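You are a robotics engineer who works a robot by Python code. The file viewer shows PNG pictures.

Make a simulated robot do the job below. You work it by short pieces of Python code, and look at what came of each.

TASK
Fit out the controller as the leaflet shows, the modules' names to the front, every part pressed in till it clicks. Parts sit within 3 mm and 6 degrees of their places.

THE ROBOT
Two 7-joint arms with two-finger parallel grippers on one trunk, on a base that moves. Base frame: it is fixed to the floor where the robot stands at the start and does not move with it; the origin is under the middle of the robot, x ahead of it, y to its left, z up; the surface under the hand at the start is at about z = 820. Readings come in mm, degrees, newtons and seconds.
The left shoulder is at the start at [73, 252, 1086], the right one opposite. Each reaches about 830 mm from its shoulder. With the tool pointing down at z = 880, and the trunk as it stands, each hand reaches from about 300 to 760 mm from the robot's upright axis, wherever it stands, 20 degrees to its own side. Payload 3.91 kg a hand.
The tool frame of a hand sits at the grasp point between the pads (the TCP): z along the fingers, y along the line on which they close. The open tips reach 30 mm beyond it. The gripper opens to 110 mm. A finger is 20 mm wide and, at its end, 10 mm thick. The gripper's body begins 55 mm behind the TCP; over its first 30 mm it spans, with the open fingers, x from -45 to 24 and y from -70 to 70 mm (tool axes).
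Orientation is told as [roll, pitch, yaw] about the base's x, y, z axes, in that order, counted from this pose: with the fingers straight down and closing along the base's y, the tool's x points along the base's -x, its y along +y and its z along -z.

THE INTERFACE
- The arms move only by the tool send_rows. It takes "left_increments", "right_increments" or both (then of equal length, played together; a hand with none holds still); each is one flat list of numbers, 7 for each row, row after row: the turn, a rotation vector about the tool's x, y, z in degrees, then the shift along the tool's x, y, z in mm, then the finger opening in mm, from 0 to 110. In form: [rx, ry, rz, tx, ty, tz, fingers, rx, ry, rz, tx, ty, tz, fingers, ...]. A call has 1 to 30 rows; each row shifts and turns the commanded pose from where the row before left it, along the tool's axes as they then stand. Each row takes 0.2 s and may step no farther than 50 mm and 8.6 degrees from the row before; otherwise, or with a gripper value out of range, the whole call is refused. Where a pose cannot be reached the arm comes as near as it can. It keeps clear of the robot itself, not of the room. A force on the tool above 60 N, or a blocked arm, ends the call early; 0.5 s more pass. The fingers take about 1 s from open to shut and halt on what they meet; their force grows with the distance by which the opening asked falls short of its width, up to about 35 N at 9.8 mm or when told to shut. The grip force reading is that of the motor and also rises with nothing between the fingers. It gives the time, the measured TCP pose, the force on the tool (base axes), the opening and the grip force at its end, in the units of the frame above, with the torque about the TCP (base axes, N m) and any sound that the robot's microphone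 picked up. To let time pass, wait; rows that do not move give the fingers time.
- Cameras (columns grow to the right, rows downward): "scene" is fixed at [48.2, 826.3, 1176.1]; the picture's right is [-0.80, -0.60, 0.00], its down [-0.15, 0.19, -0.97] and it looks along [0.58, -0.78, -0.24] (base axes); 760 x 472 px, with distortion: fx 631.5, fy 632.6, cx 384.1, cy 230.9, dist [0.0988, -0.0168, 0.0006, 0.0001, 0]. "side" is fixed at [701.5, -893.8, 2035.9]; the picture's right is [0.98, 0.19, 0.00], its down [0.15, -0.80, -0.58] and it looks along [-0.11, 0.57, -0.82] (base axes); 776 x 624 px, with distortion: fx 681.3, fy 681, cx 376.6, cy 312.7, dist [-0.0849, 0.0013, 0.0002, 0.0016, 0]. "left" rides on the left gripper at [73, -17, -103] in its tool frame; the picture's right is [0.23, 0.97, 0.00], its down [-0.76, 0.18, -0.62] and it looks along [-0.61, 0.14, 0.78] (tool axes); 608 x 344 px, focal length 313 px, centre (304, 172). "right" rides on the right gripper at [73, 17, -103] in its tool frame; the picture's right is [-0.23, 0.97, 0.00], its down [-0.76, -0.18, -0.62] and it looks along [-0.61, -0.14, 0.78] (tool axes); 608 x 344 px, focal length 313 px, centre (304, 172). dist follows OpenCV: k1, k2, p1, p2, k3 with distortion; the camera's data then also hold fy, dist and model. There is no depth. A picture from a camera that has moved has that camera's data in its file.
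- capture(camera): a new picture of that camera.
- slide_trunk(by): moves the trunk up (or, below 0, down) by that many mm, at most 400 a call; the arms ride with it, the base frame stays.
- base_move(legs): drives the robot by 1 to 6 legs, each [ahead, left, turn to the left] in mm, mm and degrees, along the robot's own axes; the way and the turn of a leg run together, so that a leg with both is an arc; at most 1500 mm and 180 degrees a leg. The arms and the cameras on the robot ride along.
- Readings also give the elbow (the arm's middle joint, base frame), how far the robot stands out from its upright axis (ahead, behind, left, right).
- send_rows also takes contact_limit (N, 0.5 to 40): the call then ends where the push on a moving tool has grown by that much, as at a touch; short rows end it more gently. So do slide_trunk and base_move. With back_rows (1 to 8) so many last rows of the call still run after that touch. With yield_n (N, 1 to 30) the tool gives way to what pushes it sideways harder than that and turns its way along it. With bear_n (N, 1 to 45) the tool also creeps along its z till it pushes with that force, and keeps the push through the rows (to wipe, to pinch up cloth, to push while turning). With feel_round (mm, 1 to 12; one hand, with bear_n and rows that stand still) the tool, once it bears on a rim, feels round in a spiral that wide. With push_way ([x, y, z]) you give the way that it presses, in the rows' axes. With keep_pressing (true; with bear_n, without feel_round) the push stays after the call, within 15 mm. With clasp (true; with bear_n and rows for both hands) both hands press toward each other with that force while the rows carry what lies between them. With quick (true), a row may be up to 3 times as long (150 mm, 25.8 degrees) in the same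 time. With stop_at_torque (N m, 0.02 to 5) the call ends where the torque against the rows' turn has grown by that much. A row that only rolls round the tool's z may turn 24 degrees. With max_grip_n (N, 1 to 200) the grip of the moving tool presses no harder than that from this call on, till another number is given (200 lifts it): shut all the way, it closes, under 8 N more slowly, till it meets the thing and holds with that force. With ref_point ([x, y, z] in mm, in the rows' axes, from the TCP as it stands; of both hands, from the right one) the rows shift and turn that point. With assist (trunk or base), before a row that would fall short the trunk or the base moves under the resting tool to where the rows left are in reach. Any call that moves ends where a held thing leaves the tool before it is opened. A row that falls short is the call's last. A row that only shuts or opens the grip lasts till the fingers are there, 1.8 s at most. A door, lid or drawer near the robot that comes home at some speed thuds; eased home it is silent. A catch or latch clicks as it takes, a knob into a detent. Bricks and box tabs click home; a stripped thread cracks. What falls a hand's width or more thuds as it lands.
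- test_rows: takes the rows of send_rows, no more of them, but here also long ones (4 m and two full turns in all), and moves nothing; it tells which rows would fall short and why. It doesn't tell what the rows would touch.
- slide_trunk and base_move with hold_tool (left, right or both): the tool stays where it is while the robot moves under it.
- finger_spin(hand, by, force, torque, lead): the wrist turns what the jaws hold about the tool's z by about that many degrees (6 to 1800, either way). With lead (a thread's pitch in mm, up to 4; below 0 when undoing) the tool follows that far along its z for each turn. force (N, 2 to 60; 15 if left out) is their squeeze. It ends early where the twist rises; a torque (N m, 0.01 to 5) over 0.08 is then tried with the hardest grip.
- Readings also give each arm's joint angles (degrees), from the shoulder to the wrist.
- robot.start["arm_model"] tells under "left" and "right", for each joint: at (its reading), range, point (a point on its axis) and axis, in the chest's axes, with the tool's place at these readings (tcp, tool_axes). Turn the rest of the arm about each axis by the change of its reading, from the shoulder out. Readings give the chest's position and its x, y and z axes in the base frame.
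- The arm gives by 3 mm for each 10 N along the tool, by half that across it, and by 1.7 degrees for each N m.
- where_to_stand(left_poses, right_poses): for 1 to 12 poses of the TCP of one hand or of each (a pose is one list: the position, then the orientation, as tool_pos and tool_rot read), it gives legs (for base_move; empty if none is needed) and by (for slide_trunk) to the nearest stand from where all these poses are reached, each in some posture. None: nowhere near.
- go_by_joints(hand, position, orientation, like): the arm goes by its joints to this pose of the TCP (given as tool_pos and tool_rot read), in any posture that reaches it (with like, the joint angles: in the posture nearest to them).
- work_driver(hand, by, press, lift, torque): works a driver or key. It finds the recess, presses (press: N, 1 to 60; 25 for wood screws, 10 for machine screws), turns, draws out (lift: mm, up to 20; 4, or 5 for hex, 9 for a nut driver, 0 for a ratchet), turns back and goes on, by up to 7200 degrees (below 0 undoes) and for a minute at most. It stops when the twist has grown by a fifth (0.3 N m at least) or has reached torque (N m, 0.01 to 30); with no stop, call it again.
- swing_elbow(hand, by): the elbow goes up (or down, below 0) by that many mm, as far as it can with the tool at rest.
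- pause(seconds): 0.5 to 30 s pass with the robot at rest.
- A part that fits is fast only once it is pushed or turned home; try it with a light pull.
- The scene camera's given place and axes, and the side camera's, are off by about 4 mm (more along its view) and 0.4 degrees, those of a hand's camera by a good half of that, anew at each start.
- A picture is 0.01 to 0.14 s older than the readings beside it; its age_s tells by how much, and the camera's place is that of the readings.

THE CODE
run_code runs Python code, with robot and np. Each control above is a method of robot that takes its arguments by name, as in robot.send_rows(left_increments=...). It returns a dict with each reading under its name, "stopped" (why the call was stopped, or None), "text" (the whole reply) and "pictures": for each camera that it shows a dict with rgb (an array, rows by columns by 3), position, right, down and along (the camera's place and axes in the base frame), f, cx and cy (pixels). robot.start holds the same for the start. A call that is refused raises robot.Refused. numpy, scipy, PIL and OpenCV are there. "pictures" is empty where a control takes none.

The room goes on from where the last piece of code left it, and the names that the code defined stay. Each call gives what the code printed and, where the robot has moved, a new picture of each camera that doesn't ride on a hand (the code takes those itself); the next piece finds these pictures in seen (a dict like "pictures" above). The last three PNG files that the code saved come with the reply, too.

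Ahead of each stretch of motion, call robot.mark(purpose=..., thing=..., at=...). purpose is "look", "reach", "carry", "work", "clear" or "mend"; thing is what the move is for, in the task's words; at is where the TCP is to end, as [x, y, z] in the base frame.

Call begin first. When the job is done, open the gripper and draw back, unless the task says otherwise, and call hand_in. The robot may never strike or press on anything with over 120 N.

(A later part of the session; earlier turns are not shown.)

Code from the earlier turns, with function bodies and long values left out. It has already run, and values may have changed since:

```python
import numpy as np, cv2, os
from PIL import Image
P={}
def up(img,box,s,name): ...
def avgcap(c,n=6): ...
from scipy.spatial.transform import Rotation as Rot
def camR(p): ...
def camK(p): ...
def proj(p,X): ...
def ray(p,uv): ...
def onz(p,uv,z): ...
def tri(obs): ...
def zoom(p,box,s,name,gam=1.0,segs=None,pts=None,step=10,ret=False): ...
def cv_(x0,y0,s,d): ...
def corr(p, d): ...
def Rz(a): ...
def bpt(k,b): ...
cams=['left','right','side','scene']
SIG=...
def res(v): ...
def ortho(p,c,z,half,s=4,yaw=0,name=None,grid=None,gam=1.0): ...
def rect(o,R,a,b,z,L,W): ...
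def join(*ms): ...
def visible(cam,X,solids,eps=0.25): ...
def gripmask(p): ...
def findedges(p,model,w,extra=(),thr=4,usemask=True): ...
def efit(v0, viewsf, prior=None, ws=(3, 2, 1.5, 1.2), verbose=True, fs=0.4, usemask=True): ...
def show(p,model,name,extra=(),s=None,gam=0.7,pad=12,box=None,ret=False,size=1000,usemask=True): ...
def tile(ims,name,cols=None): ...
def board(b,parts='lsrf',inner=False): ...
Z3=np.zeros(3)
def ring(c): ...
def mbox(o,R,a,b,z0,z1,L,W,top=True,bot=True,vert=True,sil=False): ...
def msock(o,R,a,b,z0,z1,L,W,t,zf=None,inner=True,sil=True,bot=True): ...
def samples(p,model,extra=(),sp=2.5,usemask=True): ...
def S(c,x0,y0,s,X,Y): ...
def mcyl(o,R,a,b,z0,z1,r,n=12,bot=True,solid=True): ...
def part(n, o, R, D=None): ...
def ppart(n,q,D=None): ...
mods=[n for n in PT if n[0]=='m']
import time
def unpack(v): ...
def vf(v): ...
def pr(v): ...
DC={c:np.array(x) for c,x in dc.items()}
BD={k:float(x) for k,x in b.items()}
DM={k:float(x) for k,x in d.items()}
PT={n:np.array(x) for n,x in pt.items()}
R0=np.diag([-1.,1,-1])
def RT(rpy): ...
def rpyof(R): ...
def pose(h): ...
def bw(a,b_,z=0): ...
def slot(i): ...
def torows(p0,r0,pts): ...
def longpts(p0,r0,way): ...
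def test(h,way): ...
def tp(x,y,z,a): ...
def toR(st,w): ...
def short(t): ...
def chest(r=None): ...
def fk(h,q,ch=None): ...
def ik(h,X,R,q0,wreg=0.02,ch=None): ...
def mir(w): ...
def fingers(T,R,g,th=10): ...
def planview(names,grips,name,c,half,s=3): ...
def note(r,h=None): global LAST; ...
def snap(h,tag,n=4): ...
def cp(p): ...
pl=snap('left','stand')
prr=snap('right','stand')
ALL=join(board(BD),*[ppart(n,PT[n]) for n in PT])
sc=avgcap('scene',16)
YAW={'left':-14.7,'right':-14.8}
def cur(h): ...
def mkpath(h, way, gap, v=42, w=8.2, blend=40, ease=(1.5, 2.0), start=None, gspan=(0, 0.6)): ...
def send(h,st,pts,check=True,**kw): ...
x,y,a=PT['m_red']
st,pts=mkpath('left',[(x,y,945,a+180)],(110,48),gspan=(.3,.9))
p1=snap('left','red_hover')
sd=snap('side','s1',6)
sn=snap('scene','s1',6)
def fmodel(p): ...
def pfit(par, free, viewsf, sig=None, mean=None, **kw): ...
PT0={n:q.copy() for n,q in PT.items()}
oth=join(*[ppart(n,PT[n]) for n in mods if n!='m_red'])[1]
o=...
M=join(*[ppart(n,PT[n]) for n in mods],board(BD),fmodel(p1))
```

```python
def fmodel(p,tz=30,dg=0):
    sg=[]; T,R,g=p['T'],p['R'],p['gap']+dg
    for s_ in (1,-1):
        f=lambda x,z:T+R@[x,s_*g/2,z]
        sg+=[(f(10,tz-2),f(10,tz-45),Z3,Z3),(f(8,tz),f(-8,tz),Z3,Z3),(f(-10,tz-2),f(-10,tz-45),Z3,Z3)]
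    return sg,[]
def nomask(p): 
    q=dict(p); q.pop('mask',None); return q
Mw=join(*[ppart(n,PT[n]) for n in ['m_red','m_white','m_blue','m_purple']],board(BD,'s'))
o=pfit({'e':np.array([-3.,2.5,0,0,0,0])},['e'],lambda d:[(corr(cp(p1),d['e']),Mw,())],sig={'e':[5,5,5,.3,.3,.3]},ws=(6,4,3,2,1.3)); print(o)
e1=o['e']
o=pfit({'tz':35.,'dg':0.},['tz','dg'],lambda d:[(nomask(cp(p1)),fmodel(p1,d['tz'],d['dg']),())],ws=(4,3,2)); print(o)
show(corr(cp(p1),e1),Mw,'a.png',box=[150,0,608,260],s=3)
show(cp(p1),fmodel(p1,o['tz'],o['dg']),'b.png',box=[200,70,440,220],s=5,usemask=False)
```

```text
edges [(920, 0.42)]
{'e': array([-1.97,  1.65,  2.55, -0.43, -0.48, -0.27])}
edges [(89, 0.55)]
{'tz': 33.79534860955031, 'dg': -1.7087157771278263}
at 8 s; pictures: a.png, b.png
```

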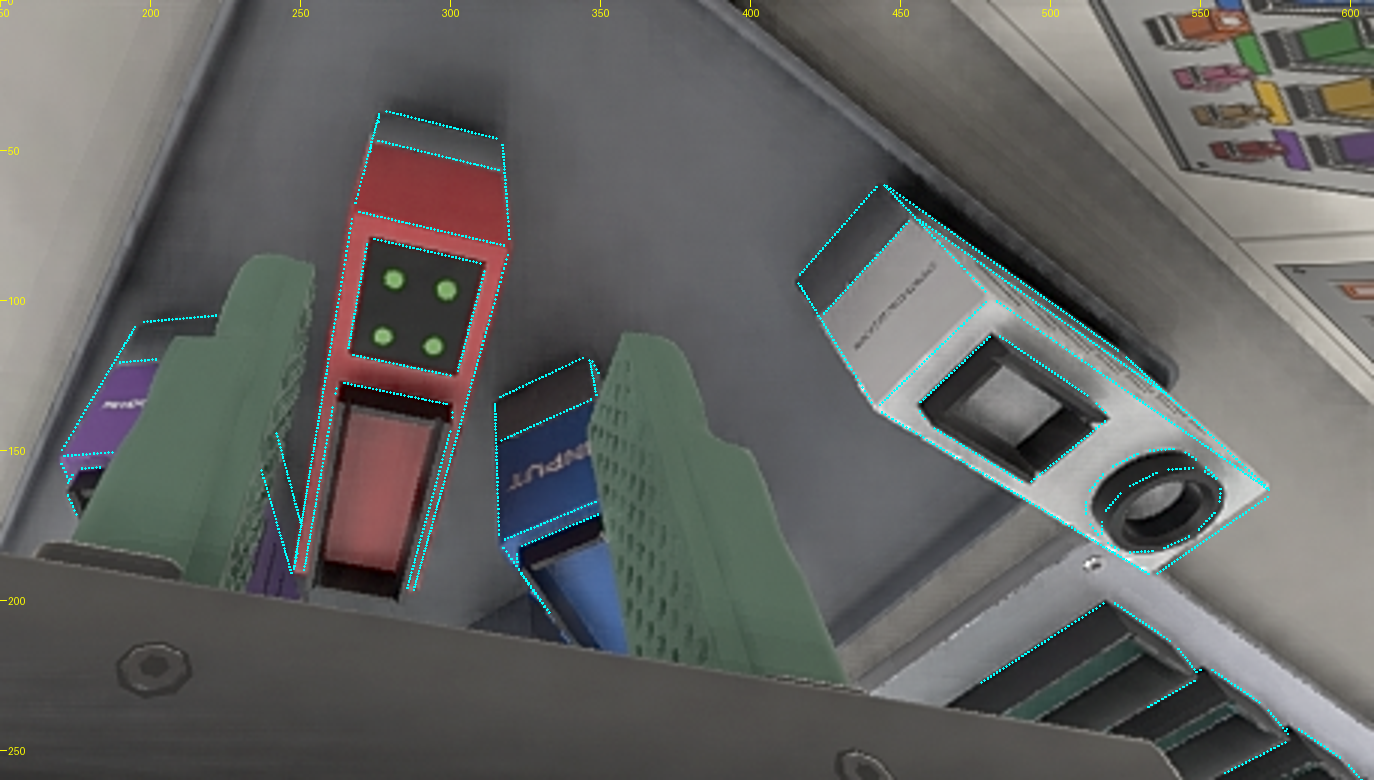

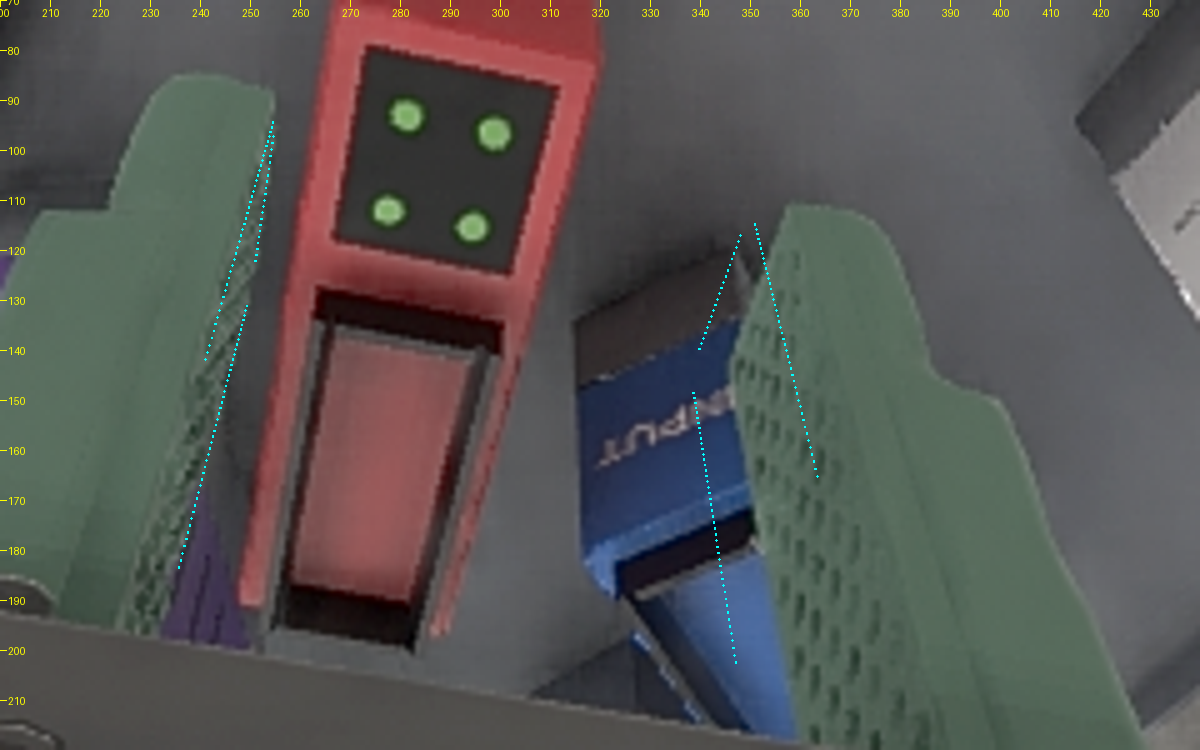

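```python
for p in (P['left'],pl,p1,P['right'],prr):
    print(p['R'].T@(p['position']-p['T']),(camR(p)@p['R']).ravel().round(4).tolist())
tile([show(cp(pl),fmodel(pl),None,box=[130,55,220,175],s=6,usemask=False,ret=True),show(cp(pl),fmodel(pl),None,box=[385,110,475,230],s=6,usemask=False,ret=True)],'a.png')
tile([show(cp(prr),fmodel(prr),None,box=[140,110,230,230],s=6,usemask=False,ret=True),show(cp(prr),fmodel(prr),None,box=[410,55,500,175],s=6,usemask=False,ret=True)],'b.png')
```

```text
[  71.56  -18.23 -102.57] [0.2244, 0.9745, 0.0006, -0.7622, 0.176, -0.623, -0.6072, 0.1393, 0.7822]
[  73.98  -16.31 -103.6 ] [0.2264, 0.974, 0.0004, -0.7623, 0.1775, -0.6223, -0.6063, 0.1405, 0.7827]
[  73.87  -16.83 -102.  ] [0.2261, 0.9741, -0.0003, -0.762, 0.1767, -0.6229, -0.6068, 0.1411, 0.7823]
[  73.52   16.9  -103.03] [-0.2273, 0.9739, -0.0007, -0.7625, -0.1784, -0.6219, -0.6057, -0.1408, 0.7831]
[  73.24   17.26 -101.7 ] [-0.2271, 0.9739, 0.0006, -0.7626, -0.1775, -0.622, -0.6056, -0.1417, 0.783]
at 8 s; pictures: a.png, b.png
```

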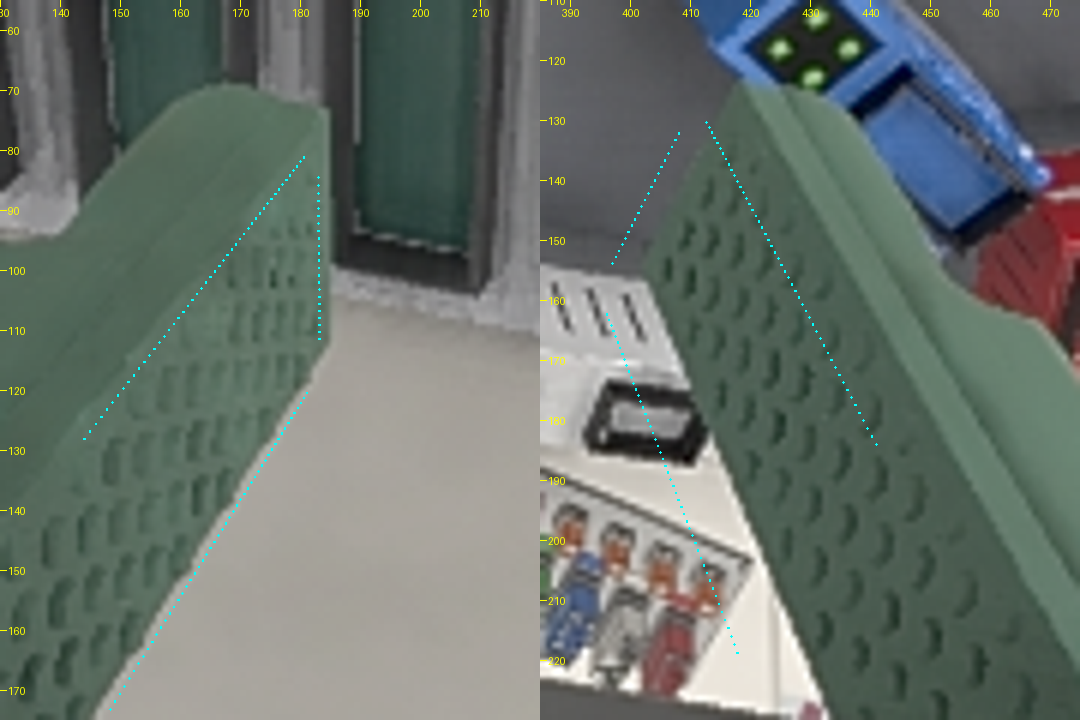

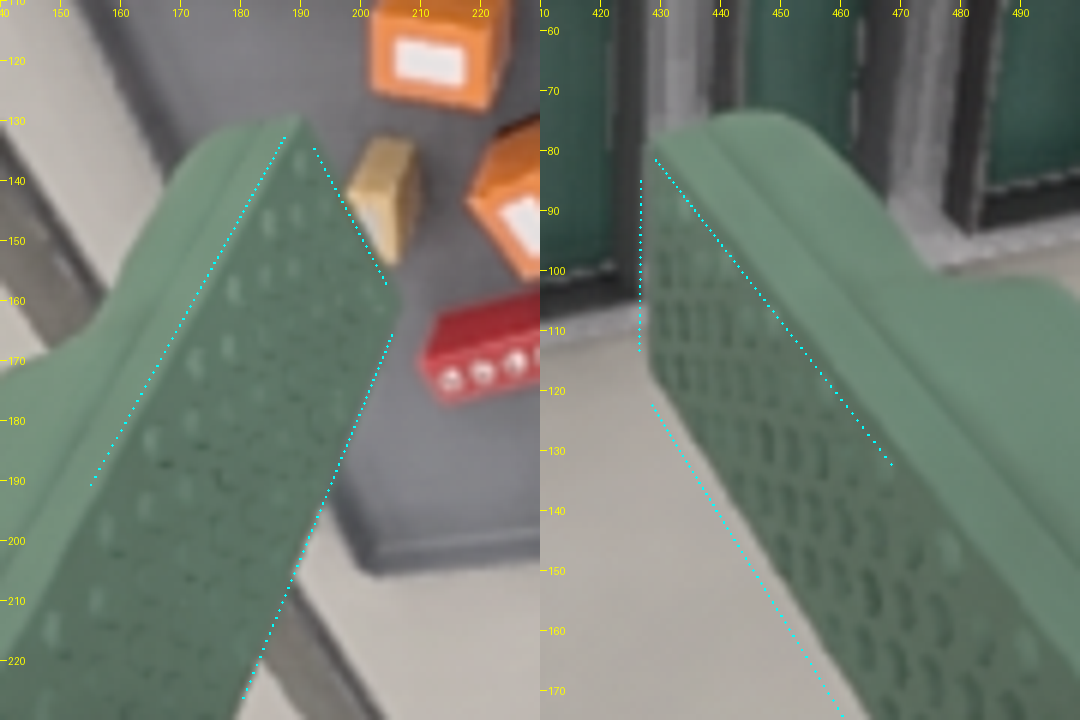

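```python
def nominal(h):
    s_=1 if h=='left' else -1; c=np.array([73.1,-17.0*s_,-102.8]); u=np.array([73.,-17*s_,0]); u/=np.linalg.norm(u)
    al=-u*0.6223+np.array([0,0,0.7828]); al/=np.linalg.norm(al); ri=np.array([-u[1],u[0],0]); return c,np.array([ri,np.cross(al,ri),al])
NOM={h:nominal(h) for h in('left','right')}
def fuse(p):
    c,A=NOM[p['hand']]; U,_,Vt=np.linalg.svd(camR(p).T@A); R2=U@Vt
    Rm=Rot.from_matrix([p['R'],R2]).mean().as_matrix()
    p['Tm']=(p['T']+p['position']-Rm@c)/2; p['Rm']=Rm
def hcam(p,C=None,e=None):
    h=p['hand']; c,A=NOM[h]; C=DC[h] if C is None else C; e=p.get('e',np.zeros(6)) if e is None else e
    T=p['Tm']+e[:3]; R=Rot.from_rotvec(np.radians(e[3:])).as_matrix()@p['Rm']
    q=dict(p); q['T']=T; q['R']=R; q['position']=T+R@(c+C[:3]@A)
    q['right'],q['down'],q['along']=Rot.from_rotvec(np.radians(C[3:])).as_matrix().T@A@R.T
    return q
def cp(p,C=None,e=None):
    return hcam(p,C,e) if 'hand' in p else corr(p,DC[p['cam']] if C is None else C)
_snap=snap
def snap(h,tag,n=4):
    p=_snap(h,tag,n)
    if 'hand' in p: fuse(p)
    return p
for p in (P['left'],pl,p1,P['right'],prr): fuse(p)
def fmodel(p,tz=30,dg=0,fw=20,dy=0):
    sg=[]; T,R,g=p['T'],p['R'],p['gap']+dg
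    for s_ in (1,-1):
        f=lambda x,z:T+R@[x,s_*g/2+dy,z]
        sg+=[(f(fw/2,tz-2),f(fw/2,tz-45),Z3,Z3),(f(8,tz),f(-8,tz),Z3,Z3),(f(-fw/2,tz-2),f(-fw/2,tz-45),Z3,Z3)]
    return sg,[]
def tzof(g): return 30.
# camera mounts from the fingers alone, as a start
for h,ps in (('left',(pl,p1)),('right',(prr,))):
    def vf(d): return [(nomask(hcam(p,d['C'])),fmodel(hcam(p,d['C']),30 if p['gap']>100 else d['tz']),()) for p in ps]
    o=pfit({'C':np.zeros(6),'tz':33.},['C','tz'],vf,sig={'C':[2,2,2,.15,.15,.15]},ws=(6,4,3,2,1.3)); print(h,o,pfit.sd)
    DC[h+'_f']=o['C']
    if h=='left': tz1=o['tz']
C=DC['left_f']
tile([show(hcam(pl,C),fmodel(hcam(pl,C)),None,box=[130,55,220,175],s=5,usemask=False,ret=True),show(hcam(pl,C),fmodel(hcam(pl,C)),None,box=[385,110,475,230],s=5,usemask=False,ret=True)],'a.png')
show(hcam(p1,C),join(Mw,fmodel(hcam(p1,C),tz1)),'b.png',box=[200,30,600,220],s=3.5,usemask=False)
```

```text
edges [(117, 0.31), (99, 0.42)]
left {'C': array([ 0.02,  2.11,  1.31, -0.01,  0.07, -0.07]), 'tz': 30.323028790147063} {'C': array([0.28, 0.35, 0.28, 0.13, 0.11, 0.08]), 'tz': array([0.58])}
edges [(125, 0.4)]
right {'C': array([-1.81, -0.8 ,  2.98,  0.01, -0.05,  0.26]), 'tz': 33.0} {'C': array([0.37, 0.33, 0.19, 0.13, 0.13, 0.09]), 'tz': array([5.])}
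at 8 s; pictures: a.png, b.png
```

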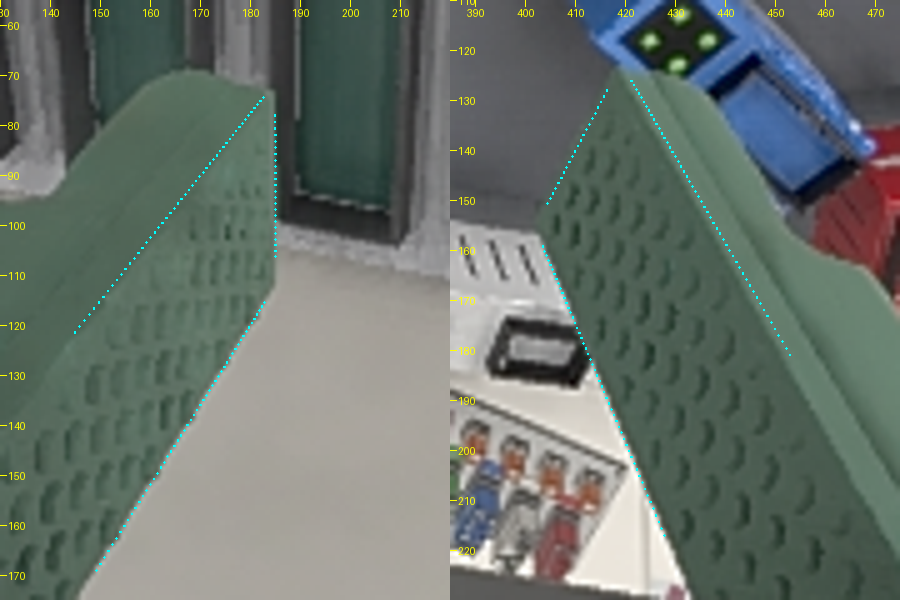

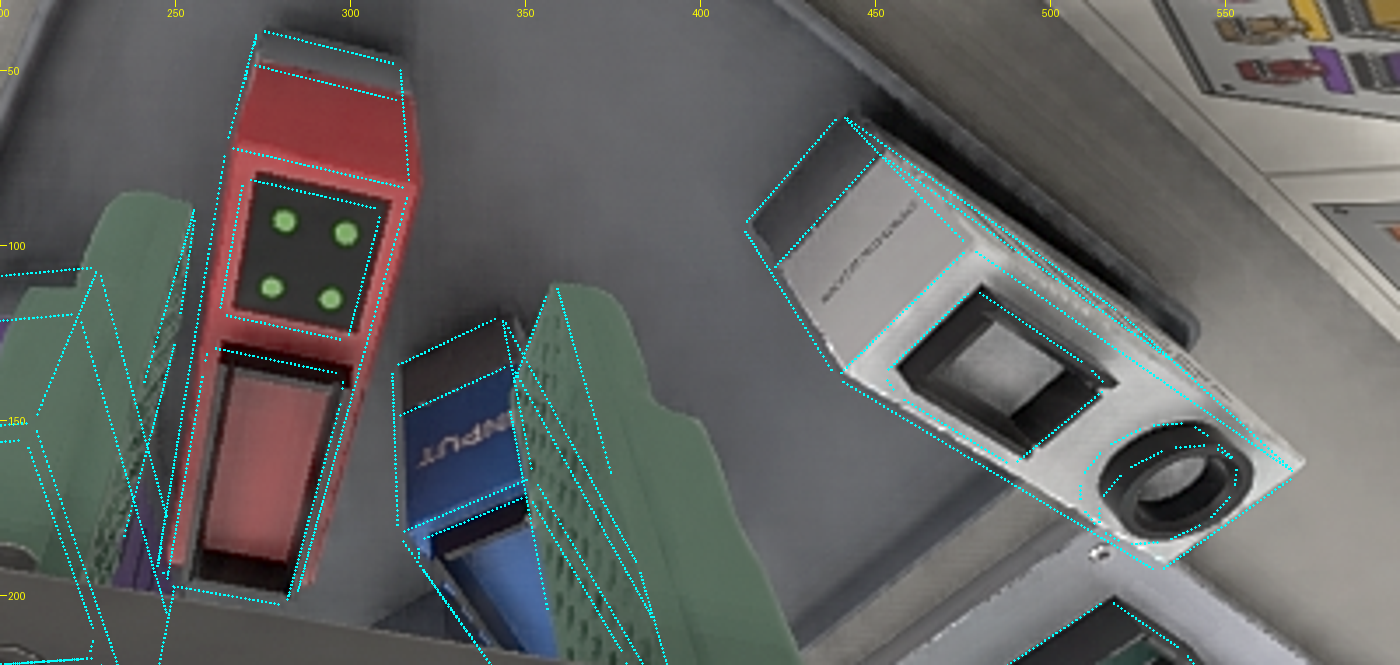

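```python
def fmodel(p,tz=30,dg=0,fw=20,dy=0):
    sg=[]; T,R,g=p['T'],p['R'],p['gap']+dg
    for s_ in (1,-1):
        f=lambda x,z:T+R@[x,s_*g/2+dy,z]
        sg+=[(f(8,tz),f(-8,tz),Z3,Z3),(f(-fw/2,tz-2),f(-fw/2,tz-45),Z3,Z3)]
    return sg,[]
DC['left']=DC.pop('left_f'); DC['right']=DC.pop('right_f')
def arr(m): return (np.array(m[0]),m[1])
W0=arr(join(board(BD),*[ppart(n,PT0[n]) for n in PT0])); W1=arr(join(board(BD),*[ppart(n,PT[n]) for n in PT]))
HV=[P['left'],pl,p1,P['right'],prr]
for p in HV:
    o=pfit({'e':np.zeros(6)},['e'],lambda d:[(hcam(p,None,d['e']),W1 if p is p1 else W0,())],sig={'e':[3,3,3,.1,.1,.1]},ws=(5,3,2,1.3)); p['e']=o['e']; print(p['tag'],o)
t0=time.time()
par={'C'+c:DC[c] for c in cams}; par.update({'b'+k:v for k,v in BD.items()}); par.update({'d'+k:v for k,v in DM.items()}); par.update(PT0); par['red2']=PT['m_red']
par.update({f'e{i}':p['e'] for i,p in enumerate(HV)}); par['fw']=20.; par['dg']=0.
sig={'Cleft':[1.5,1.5,1.5,.14,.14,.14],'Cright':[1.5,1.5,1.5,.14,.14,.14],'Cside':SIG['side'],'Cscene':SIG['scene'],'fw':.5,'dg':.5}; ESIG=[.5,.5,.5,.05,.05,.05]
mean={'C'+c:np.zeros(6) for c in cams}
for i in range(len(HV)): sig[f'e{i}']=ESIG; mean[f'e{i}']=np.zeros(6)
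def vf(d):
    b={k:d['b'+k] for k in BD}; D={k:d['d'+k] for k in DM}
    com=join(board(b),*[ppart(n,d[n],D) for n in PT0 if n!='m_red'])
    w0=arr(join(com,ppart('m_red',d['m_red'],D))); w1=arr(join(com,ppart('m_red',d['red2'],D)))
    out=[(corr(P['side'],d['Cside']),w0,()),(corr(P['scene'],d['Cscene']),w0,())]
    for i,p in enumerate(HV):
        q=hcam(p,d['C'+p['hand']],d[f'e{i}']); out.append((q,w1 if p is p1 else w0,()))
        if p['tag']!='start': out.append((nomask(q),fmodel(q,30,d['dg'],d['fw']),()))
    return out
o=pfit(par,list(par),vf,sig,mean,ws=(2,1.5,1.3))
print(time.time()-t0)
for k in o: 
    if np.ndim(o[k]): print(k,o[k],pfit.sd[k] if k[0]=='C' else '')
print({k:round(v,2) for k,v in o.items() if not np.ndim(v)})
```

```text
edges [(865, 0.15)]
start {'e': array([-2.6 ,  0.25,  1.71,  0.01,  0.04, -0.15])}
edges [(1531, 0.22)]
stand {'e': array([-2.52,  0.69,  1.64, -0.1 ,  0.09, -0.08])}
edges [(919, 0.35)]
red_hover {'e': array([-0.9 ,  1.22,  1.67,  0.25,  0.05, -0.15])}
edges [(875, 0.18)]
start {'e': array([-0.34,  0.61,  0.79, -0.28, -0.08,  0.1 ])}
edges [(809, 0.18)]
stand {'e': array([-0.34,  0.75,  0.54, -0.19, -0.01,  0.1 ])}
edges [(1190, 0.17), (1473, 0.26), (871, 0.14), (1530, 0.19), (71, 0.1), (939, 0.2), (66, 0.35), (870, 0.18), (805, 0.16), (74, 0.09)]
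106.77059507369995
Cleft [ 0.81  2.5  -0.1   0.04 -0.17  0.04] [0.14 0.26 0.36 0.05 0.04 0.04]
Cright [-1.16 -0.94  2.31 -0.18 -0.21  0.12] [0.16 0.27 0.32 0.06 0.05 0.04]
Cside [ 3.36 -0.53 -1.44 -0.32  0.03 -0.13] [1.68 1.6  1.4  0.06 0.06 0.05]
Cscene [-0.84 -0.92  9.15  0.29  0.1   0.07] [0.81 0.68 0.92 0.03 0.05 0.03]
m_red [730.44 328.02   5.57] 
m_white [ 733.46  192.57 -101.46] 
m_blue [ 650.05  256.34 -131.6 ] 
m_green [528.53 303.25 -97.5 ] 
m_yellow [569.26 232.93  58.83] 
m_purple [ 625.46  365.1  -155.33] 
y_A [ 638.04 -395.7    11.92] 
y_B [ 510.72 -476.52   -4.76] 
y_C [ 459.55 -469.37   50.53] 
y_D [ 403.98 -489.82  108.2 ] 
t_green [ 530.78 -359.67   33.33] 
t_blue [ 489.9  -419.    -13.93] 
t_yellow [ 413.27 -419.64   68.66] 
t_purple [ 573.86 -441.69   30.78] 
t_red [ 550.81 -520.71   78.66] 
u_pink [ 395.9  -315.93   43.97] 
u_tan [ 494.76 -519.02  -35.59] 
u_red [ 624.62 -538.63   57.63] 
e_card [ 609.75 -489.92  -42.72] 
o_bat [ 592.61 -368.23   -0.6 ] 
red2 [690.09 332.17   6.1 ] 
e0 [-0.3   0.18  0.02  0.05  0.03 -0.04] 
e1 [-0.55 -0.24  0.1  -0.01  0.03  0.06] 
e2 [ 0.1   0.1   0.17  0.06  0.05 -0.03] 
e3 [ 0.18 -0.08 -0.09 -0.05 -0.02 -0.  ] 
e4 [ 0.12  0.28 -0.24  0.02 -0.01 -0.01] 
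{'bx': 532.27, 'by': -39.71, 'bz': 828.53, 'byaw': -14.88, 'bpitch': 56.01, 'bla': -14.49, 'blw': 47.75, 'bll': 17.77, 'bsa': 48.49, 'bsL': 96.86, 'bsW': 36.68, 'bsH': 14.67, 'bra': -71.88, 'brb': 145.09, 'brp': 53.98, 'brL': 36.25, 'brW': 28.98, 'brH': 21.01, 'bfb': -66.02, 'bfp': 44.05, 'bfL': 29.42, 'bfW': 19.3, 'bfH': 21.12, 'dzt': 823.38, 'dmL': 89.68, 'dmW': 29.76, 'dmH': 60.94, 'dmG': 21.61, 'dka': -15.97, 'dkL': 50.65, 'dkW': 23.17, 'dkH': 7.59, 'dda': 28.49, 'ddL': 24.76, 'ddW': 21.79, 'dca': -23.62, 'dcL': 28.78, 'dcW': 19.08, 'dcH': 7.93, 'dba': 22.26, 'dbR': 11.15, 'dtL': 43.75, 'dtW': 16.03, 'dtH': 22.96, 'dyL': 27.79, 'dyW': 21.96, 'dyH': 34.87, 'duL': 21.81, 'duW': 11.92, 'duH': 27.08, 'deL': 19.72, 'deW': 10.86, 'deH': 29.47, 'doR': 6.76, 'doH': 25.0, 'fw': 19.56, 'dg': 0.7}
at 8 s; pictures: none, as the robot has not moved
```

```python
for c in cams: DC[c]=o['C'+c]
BD={k:o['b'+k] for k in BD}; DM={k:o['d'+k] for k in DM}
PT={n:o[n].copy() for n in PT0}; PT0={n:o[n].copy() for n in PT0}; PT['m_red']=o['red2'].copy()
for i,p in enumerate(HV): p['e']=o[f'e{i}']
def vstart(p):
    q=cp(p); r=rpyof(q['R']); h=p['hand']; r[2]=YAW[h]+(r[2]-YAW[h]+180)%360-180
    return q['T'].copy(),r
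def grip(h,g,n=1,**kw):
    r=robot.send_rows(**{h+'_increments':[0,0,0,0,0,0,float(g)]*n},**kw); return note(r,h)
x,y,a=PT['m_red']
st,pts=mkpath('left',[(x,y,938,a+180),(x,y,886,a+180)],(48,42),v=22,blend=[(30,14)],start=vstart(p1),gspan=(0,.4))
robot.mark(purpose='reach',thing='red POWER module',at=[float(x),float(y),886])
send('left',st,pts)
p2=snap('left','red_down')
show(cp(p2),join(ppart('m_red',PT['m_red'])),'a.png',box=[130,0,480,260],s=3.5)
```

```text
t 9.2 pos [688.3, 333.9, 886.7] rot [0.3, 0.2, -174.2] F [0.2, -0.9, 0.2] M [0.01, 0.0, 0.01] gap 42.9 grip 0.0 | None | left joints allow a turn about the tool's z of: [230.0, -110.0]
   rows 6 off target [-1.8  1.7  0.7] [ 0.3  0.2 -0.3] q [134.6, 70.3, -109.2, 107.5, -87.3, 82.6, 56.9]
at 9 s; pictures: scene, side, a.png
```

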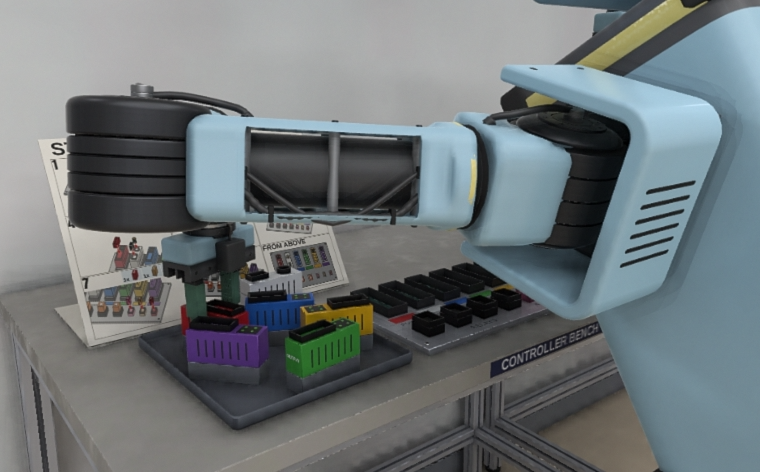

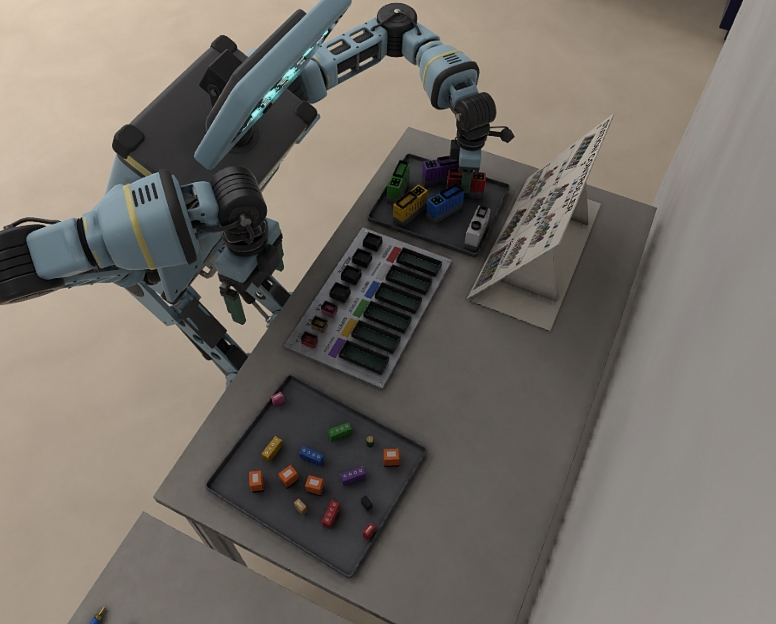

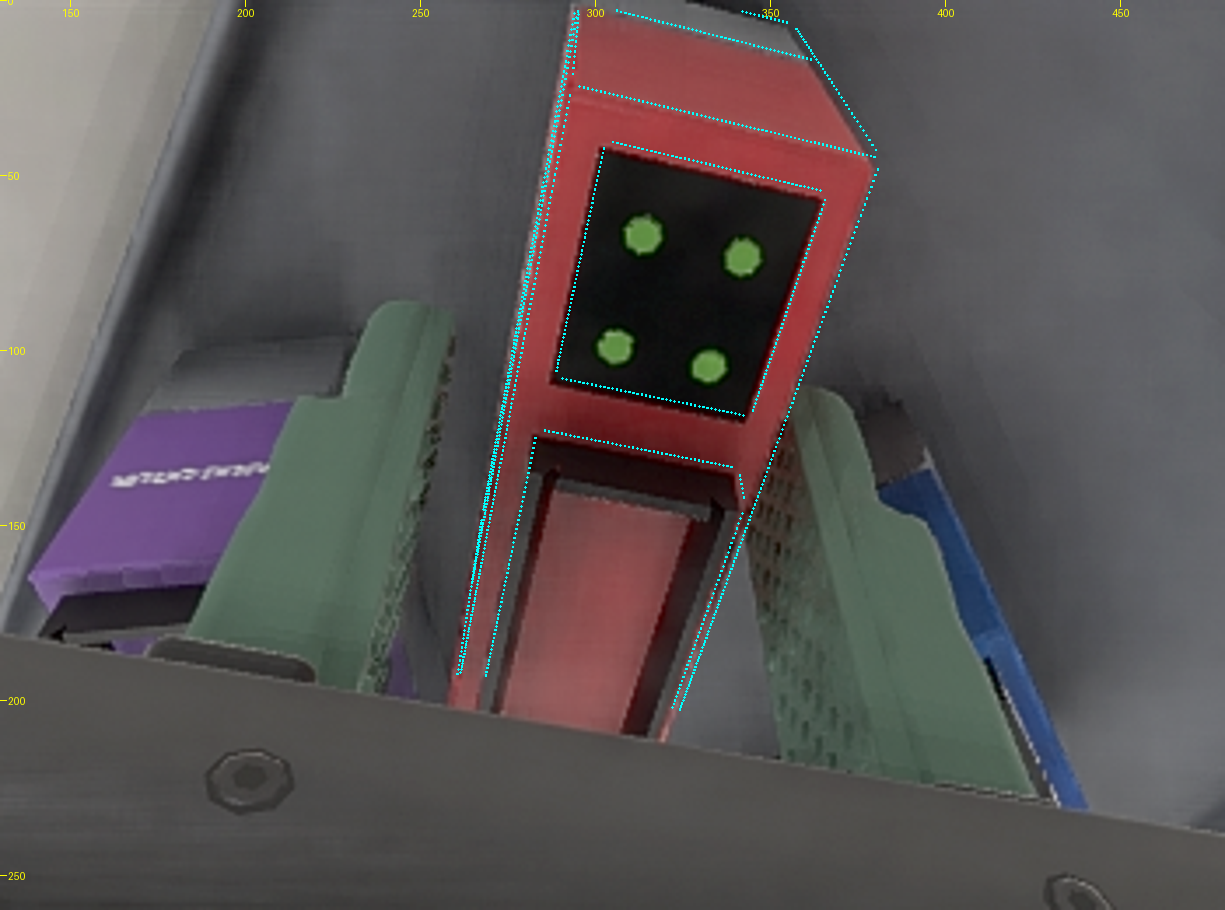

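```python
q=cp(p2); print(p2['T'],p2['position']-p2['Rm']@NOM['left'][0],rpyof(p2['Rm']))
r=grip('left',15)
p3=snap('left','red_grip')
def heldpose(q,g):
    # g: part's underside middle in the hand's upright frame (x along yaw), and small turns
    Ru=q['R']@R0
    return q['T']+Ru@g[:3],Ru@Rot.from_euler('xyz',g[3:],degrees=True).as_matrix()
def heldfit(p,n,g0,sig=(3,1,2,.3,1.5,.3),ws=(5,3,2,1.3),name=None,mean=None):
    q=cp(p)
    o=pfit({'g':np.array(g0,float)},['g'],lambda d:[(q,part(n,*heldpose(q,d['g'])),())],sig={'g':sig},ws=ws,mean=None if mean is None else {'g':mean})
    print('held',o['g'],pfit.sd['g'])
    if name: show(q,part(n,*heldpose(q,o['g'])),name,size=800,pad=30)
    return o['g']
G=heldfit(p3,'m_red',[-1.5,0,-63,0,0,180],name='a.png')
```

```text
[688.3 333.9 886.7] [688.51 333.11 886.6 ] [   0.29    0.15 -174.2 ]
t 9.8 pos [688.3, 333.9, 887.0] rot [0.3, 0.2, -174.2] F [-0.2, -0.7, -0.3] M [-0.01, -0.01, -0.02] gap 29.6 grip 35.5 | None | left joints allow a turn about the tool's z of: [230.0, -110.0]
edges [(441, 0.24)]
held [ -0.97  -0.   -62.25  -0.02   0.16 180.14] [0.08 0.04 0.14 0.05 0.08 0.06]
at 10 s; pictures: scene, side, a.png
```

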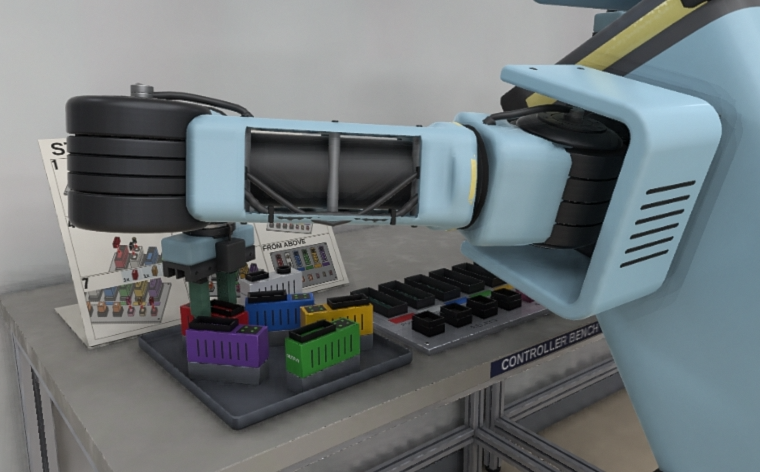

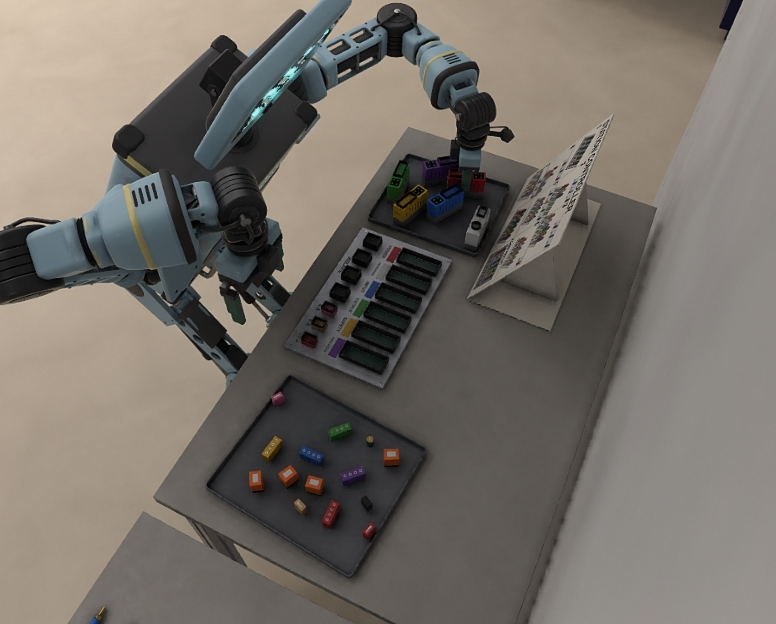

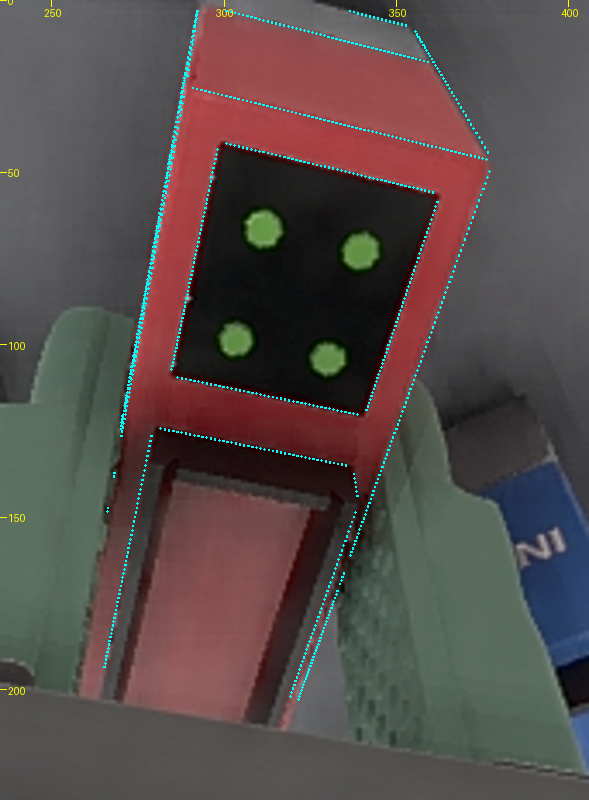

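```python
CMD={}
def chain(h,rows):
    p,R=CMD[h]
    for r in np.reshape(rows,(-1,7)):
        p=p+R@r[3:6]; R=R@Rot.from_rotvec(np.radians(r[:3])).as_matrix()
    CMD[h]=(p,R)
def cmdstart(h):
    p,R=CMD[h]; r=rpyof(R); r[2]=YAW[h]+(r[2]-YAW[h]+180)%360-180; return p.copy(),r
CMD['left']=(np.array([728.19,329.72,945.]),RT([0,0,185.7])); print('actual-cmd at hover',cp(p1)['T']-CMD['left'][0],vstart(p1)[1])
chain('left',torows(*st,pts)); print('actual-cmd at grip',p2['Tm']-CMD['left'][0],vstart(p2)[1]-cmdstart('left')[1])
CMD['right']=(cp(prr)['T'],cp(prr)['R'])
def send(h,st,pts,check=True,**kw):
    assert len(pts)<=30,len(pts)
    rows=torows(*st,pts)
    if check:
        t=robot.test_rows(**{h+'_increments':rows})['text']
        assert 'every row' in t,t
    r=robot.send_rows(**{h+'_increments':rows},**kw); YAW[h]=pts[-1][1][2]; chain(h,rows)
    note(r,h); p,ro=cur(h); c=cmdstart(h)
    print('   rows',len(pts),'off target',(p-pts[-1][0]).round(1),(ro-pts[-1][1]).round(2),'off cmd',(p-c[0]).round(1),(ro-c[1]).round(2),'q',r[h+'_joint angles'])
    return r
def tcpfor(G,o,yaw):
    # TCP pose (upright) that puts the held part's underside middle at o with that yaw
    ya=yaw-G[5]; return np.asarray(o)-Rz(ya)@G[:3],ya
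def near(a,ref,m=360): return ref+(a-ref+m/2)%m-m/2
T,ya=tcpfor(G,slot(0)+[0,0,BD['sH']+6],BD['yaw']); ya=near(ya,165); print(T,ya)
p,r=cmdstart('left')
st,pts=mkpath('left',[(p[0],p[1],985,r[2]),(T[0],T[1],985,ya),(*T,ya)],15,v=40,blend=[(28,40),(60,45)],start=(p,r),ease=(2,3))
robot.mark(purpose='carry',thing='red POWER module',at=[float(T[0]),float(T[1]),892.])
send('left',st,pts)
p4=snap('left','red_over'); q=cp(p4)
G=heldfit(p4,'m_red',G)
show(q,join(board(BD),part('m_red',*heldpose(q,G))),'a.png',box=[0,0,608,260],s=2.4)
```

```text
actual-cmd at hover [ 0.38 -0.46  0.28] [ -0.16  -0.17 185.95]
actual-cmd at grip [-1.51  0.85  1.06] [ 0.13 -0.02 -0.05]
[614.15  83.41 911.45] 164.98120300201322
t 12.7 pos [612.4, 83.7, 914.0] rot [0.0, 0.0, 165.0] F [1.0, 0.0, -1.3] M [0.0, 0.0, -0.04] gap 29.6 grip 34.9 | None | left joints allow a turn about the tool's z of: [240.0, -100.0]
   rows 13 off target [-1.7  0.3  2.5] [0.   0.   0.02] off cmd [-1.7  0.3  2.5] [0.   0.   0.02] q [135.2, 35.6, -104.2, 111.9, -81.1, 80.5, 73.8]
edges [(423, 0.21)]
held [ -1.33   0.08 -61.91  -0.14   0.06 180.18] [0.08 0.04 0.13 0.05 0.08 0.05]
at 13 s; pictures: scene, side, a.png
```

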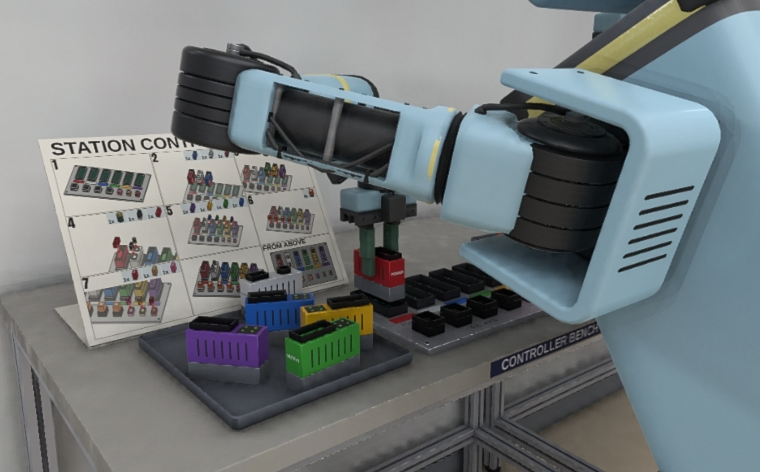

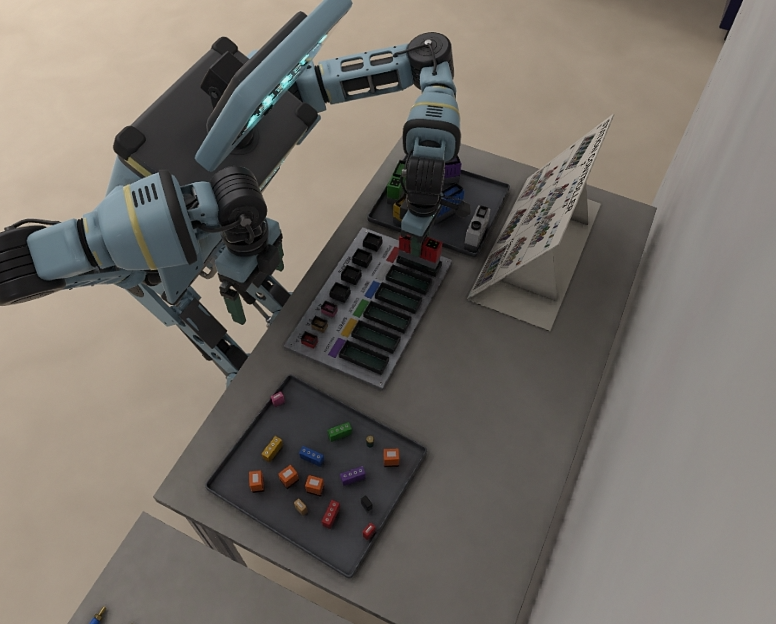

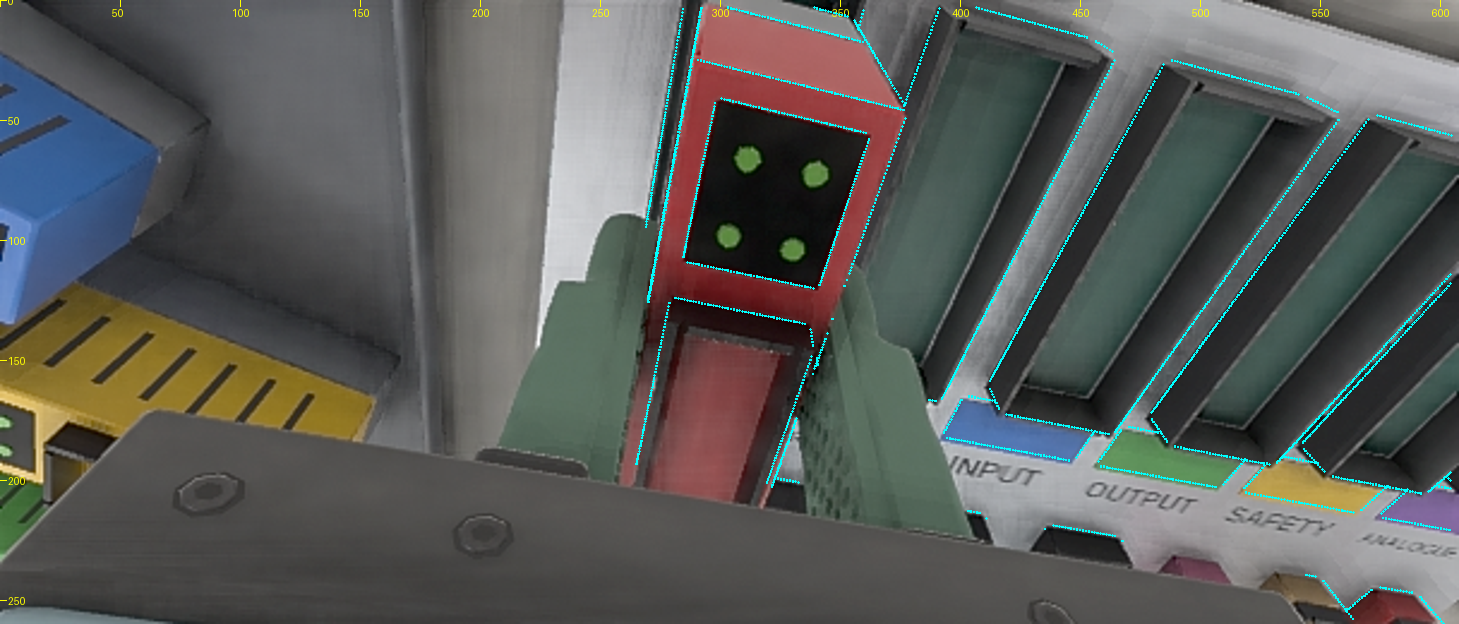

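```python
def locate(p,world,extra=(),ws=(4,2.5,1.5,1.2),sig=(1,1,1,.07,.07,.07)):
    world=arr(world)
    o=pfit({'e':p.get('e',np.zeros(6))},['e'],lambda d:[(hcam(p,None,d['e']),world,extra)],sig={'e':sig},mean={'e':np.zeros(6)},ws=ws); p['e']=o['e']; print('e',o['e'],pfit.sd['e'])
def fingersolid(q): return fingers(q['T'],q['R'],q['gap'],17)[1]
ex4=part('m_red',*heldpose(q,G))[1]
locate(p4,board(BD),ex4)
BV=[(P['left'],()),(pl,()),(p1,W1[1][-60:]),(p4,ex4),(P['right'],()),(prr,())]
BV[2]=(p1,join(*[ppart(n,PT[n]) for n in mods])[1])
def refine_board(BV,free):
    par={'b'+k:v for k,v in BD.items()}; par.update({f'e{i}':p['e'] for i,(p,_) in enumerate(BV)}); par['Cleft']=DC['left']; par['Cright']=DC['right']
    sig={f'e{i}':ESIG for i in range(len(BV))}; mean={f'e{i}':np.zeros(6) for i in range(len(BV))}
    sig.update(Cleft=[.15,.25,.35,.05,.04,.04],Cright=[.15,.25,.35,.05,.04,.04],bx=.4,by=.4,bz=.4,byaw=.05)
    def vf(d):
        m=arr(board({k:d['b'+k] for k in BD})); return [(hcam(p,d['C'+p['hand']],d[f'e{i}']),m,ex) for i,(p,ex) in enumerate(BV)]
    o=pfit(par,['b'+k for k in free]+[f'e{i}' for i in range(len(BV))]+['Cleft','Cright'],vf,sig,mean,ws=(1.5,1.2))
    print({k:round(o['b'+k],2) for k in free},o['Cleft'],o['Cright'],[o[f'e{i}'] for i in range(len(BV))]); return o
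o=refine_board(BV,'x y z yaw la lw ll sa sL sW sH'.split())
q=hcam(p4,o['Cleft'],o['e3']); b={k:o['b'+k] for k in BD}
show(q,board(b),'a.png',extra=ex4,box=[340,0,608,220],s=5)
zoom(sn if False else snap('scene','x'),(335,225,445,335),9,'b.png',.7)
```

```text
edges [(718, 0.28)]
e [ 0.78 -0.65 -0.05 -0.1  -0.14  0.01] [0.11 0.07 0.14 0.04 0.04 0.03]
edges [(551, 0.12), (568, 0.14), (91, 0.16), (714, 0.2), (528, 0.14), (418, 0.15)]
{'x': 532.11, 'y': -39.63, 'z': 828.56, 'yaw': -14.88, 'la': -14.59, 'lw': 47.94, 'll': 17.8, 'sa': 48.56, 'sL': 97.13, 'sW': 36.94, 'sH': 14.0} [ 0.82  2.44 -0.21  0.11 -0.16  0.06] [-1.11 -0.96  2.34 -0.19 -0.22  0.1 ] [array([ 0.03,  0.18,  0.08,  0.05,  0.01, -0.03]), array([-0.17, -0.32,  0.11, -0.01,  0.01,  0.04]), array([-0.52, -0.01, -0.36,  0.04,  0.  , -0.02]), array([ 0.71, -0.47,  0.19, -0.03, -0.03, -0.  ]), array([ 0.18,  0.12, -0.14, -0.04,  0.01, -0.01]), array([0.02, 0.38, 0.05, 0.  , 0.  , 0.02])]
at 13 s; pictures: a.png, b.png
```

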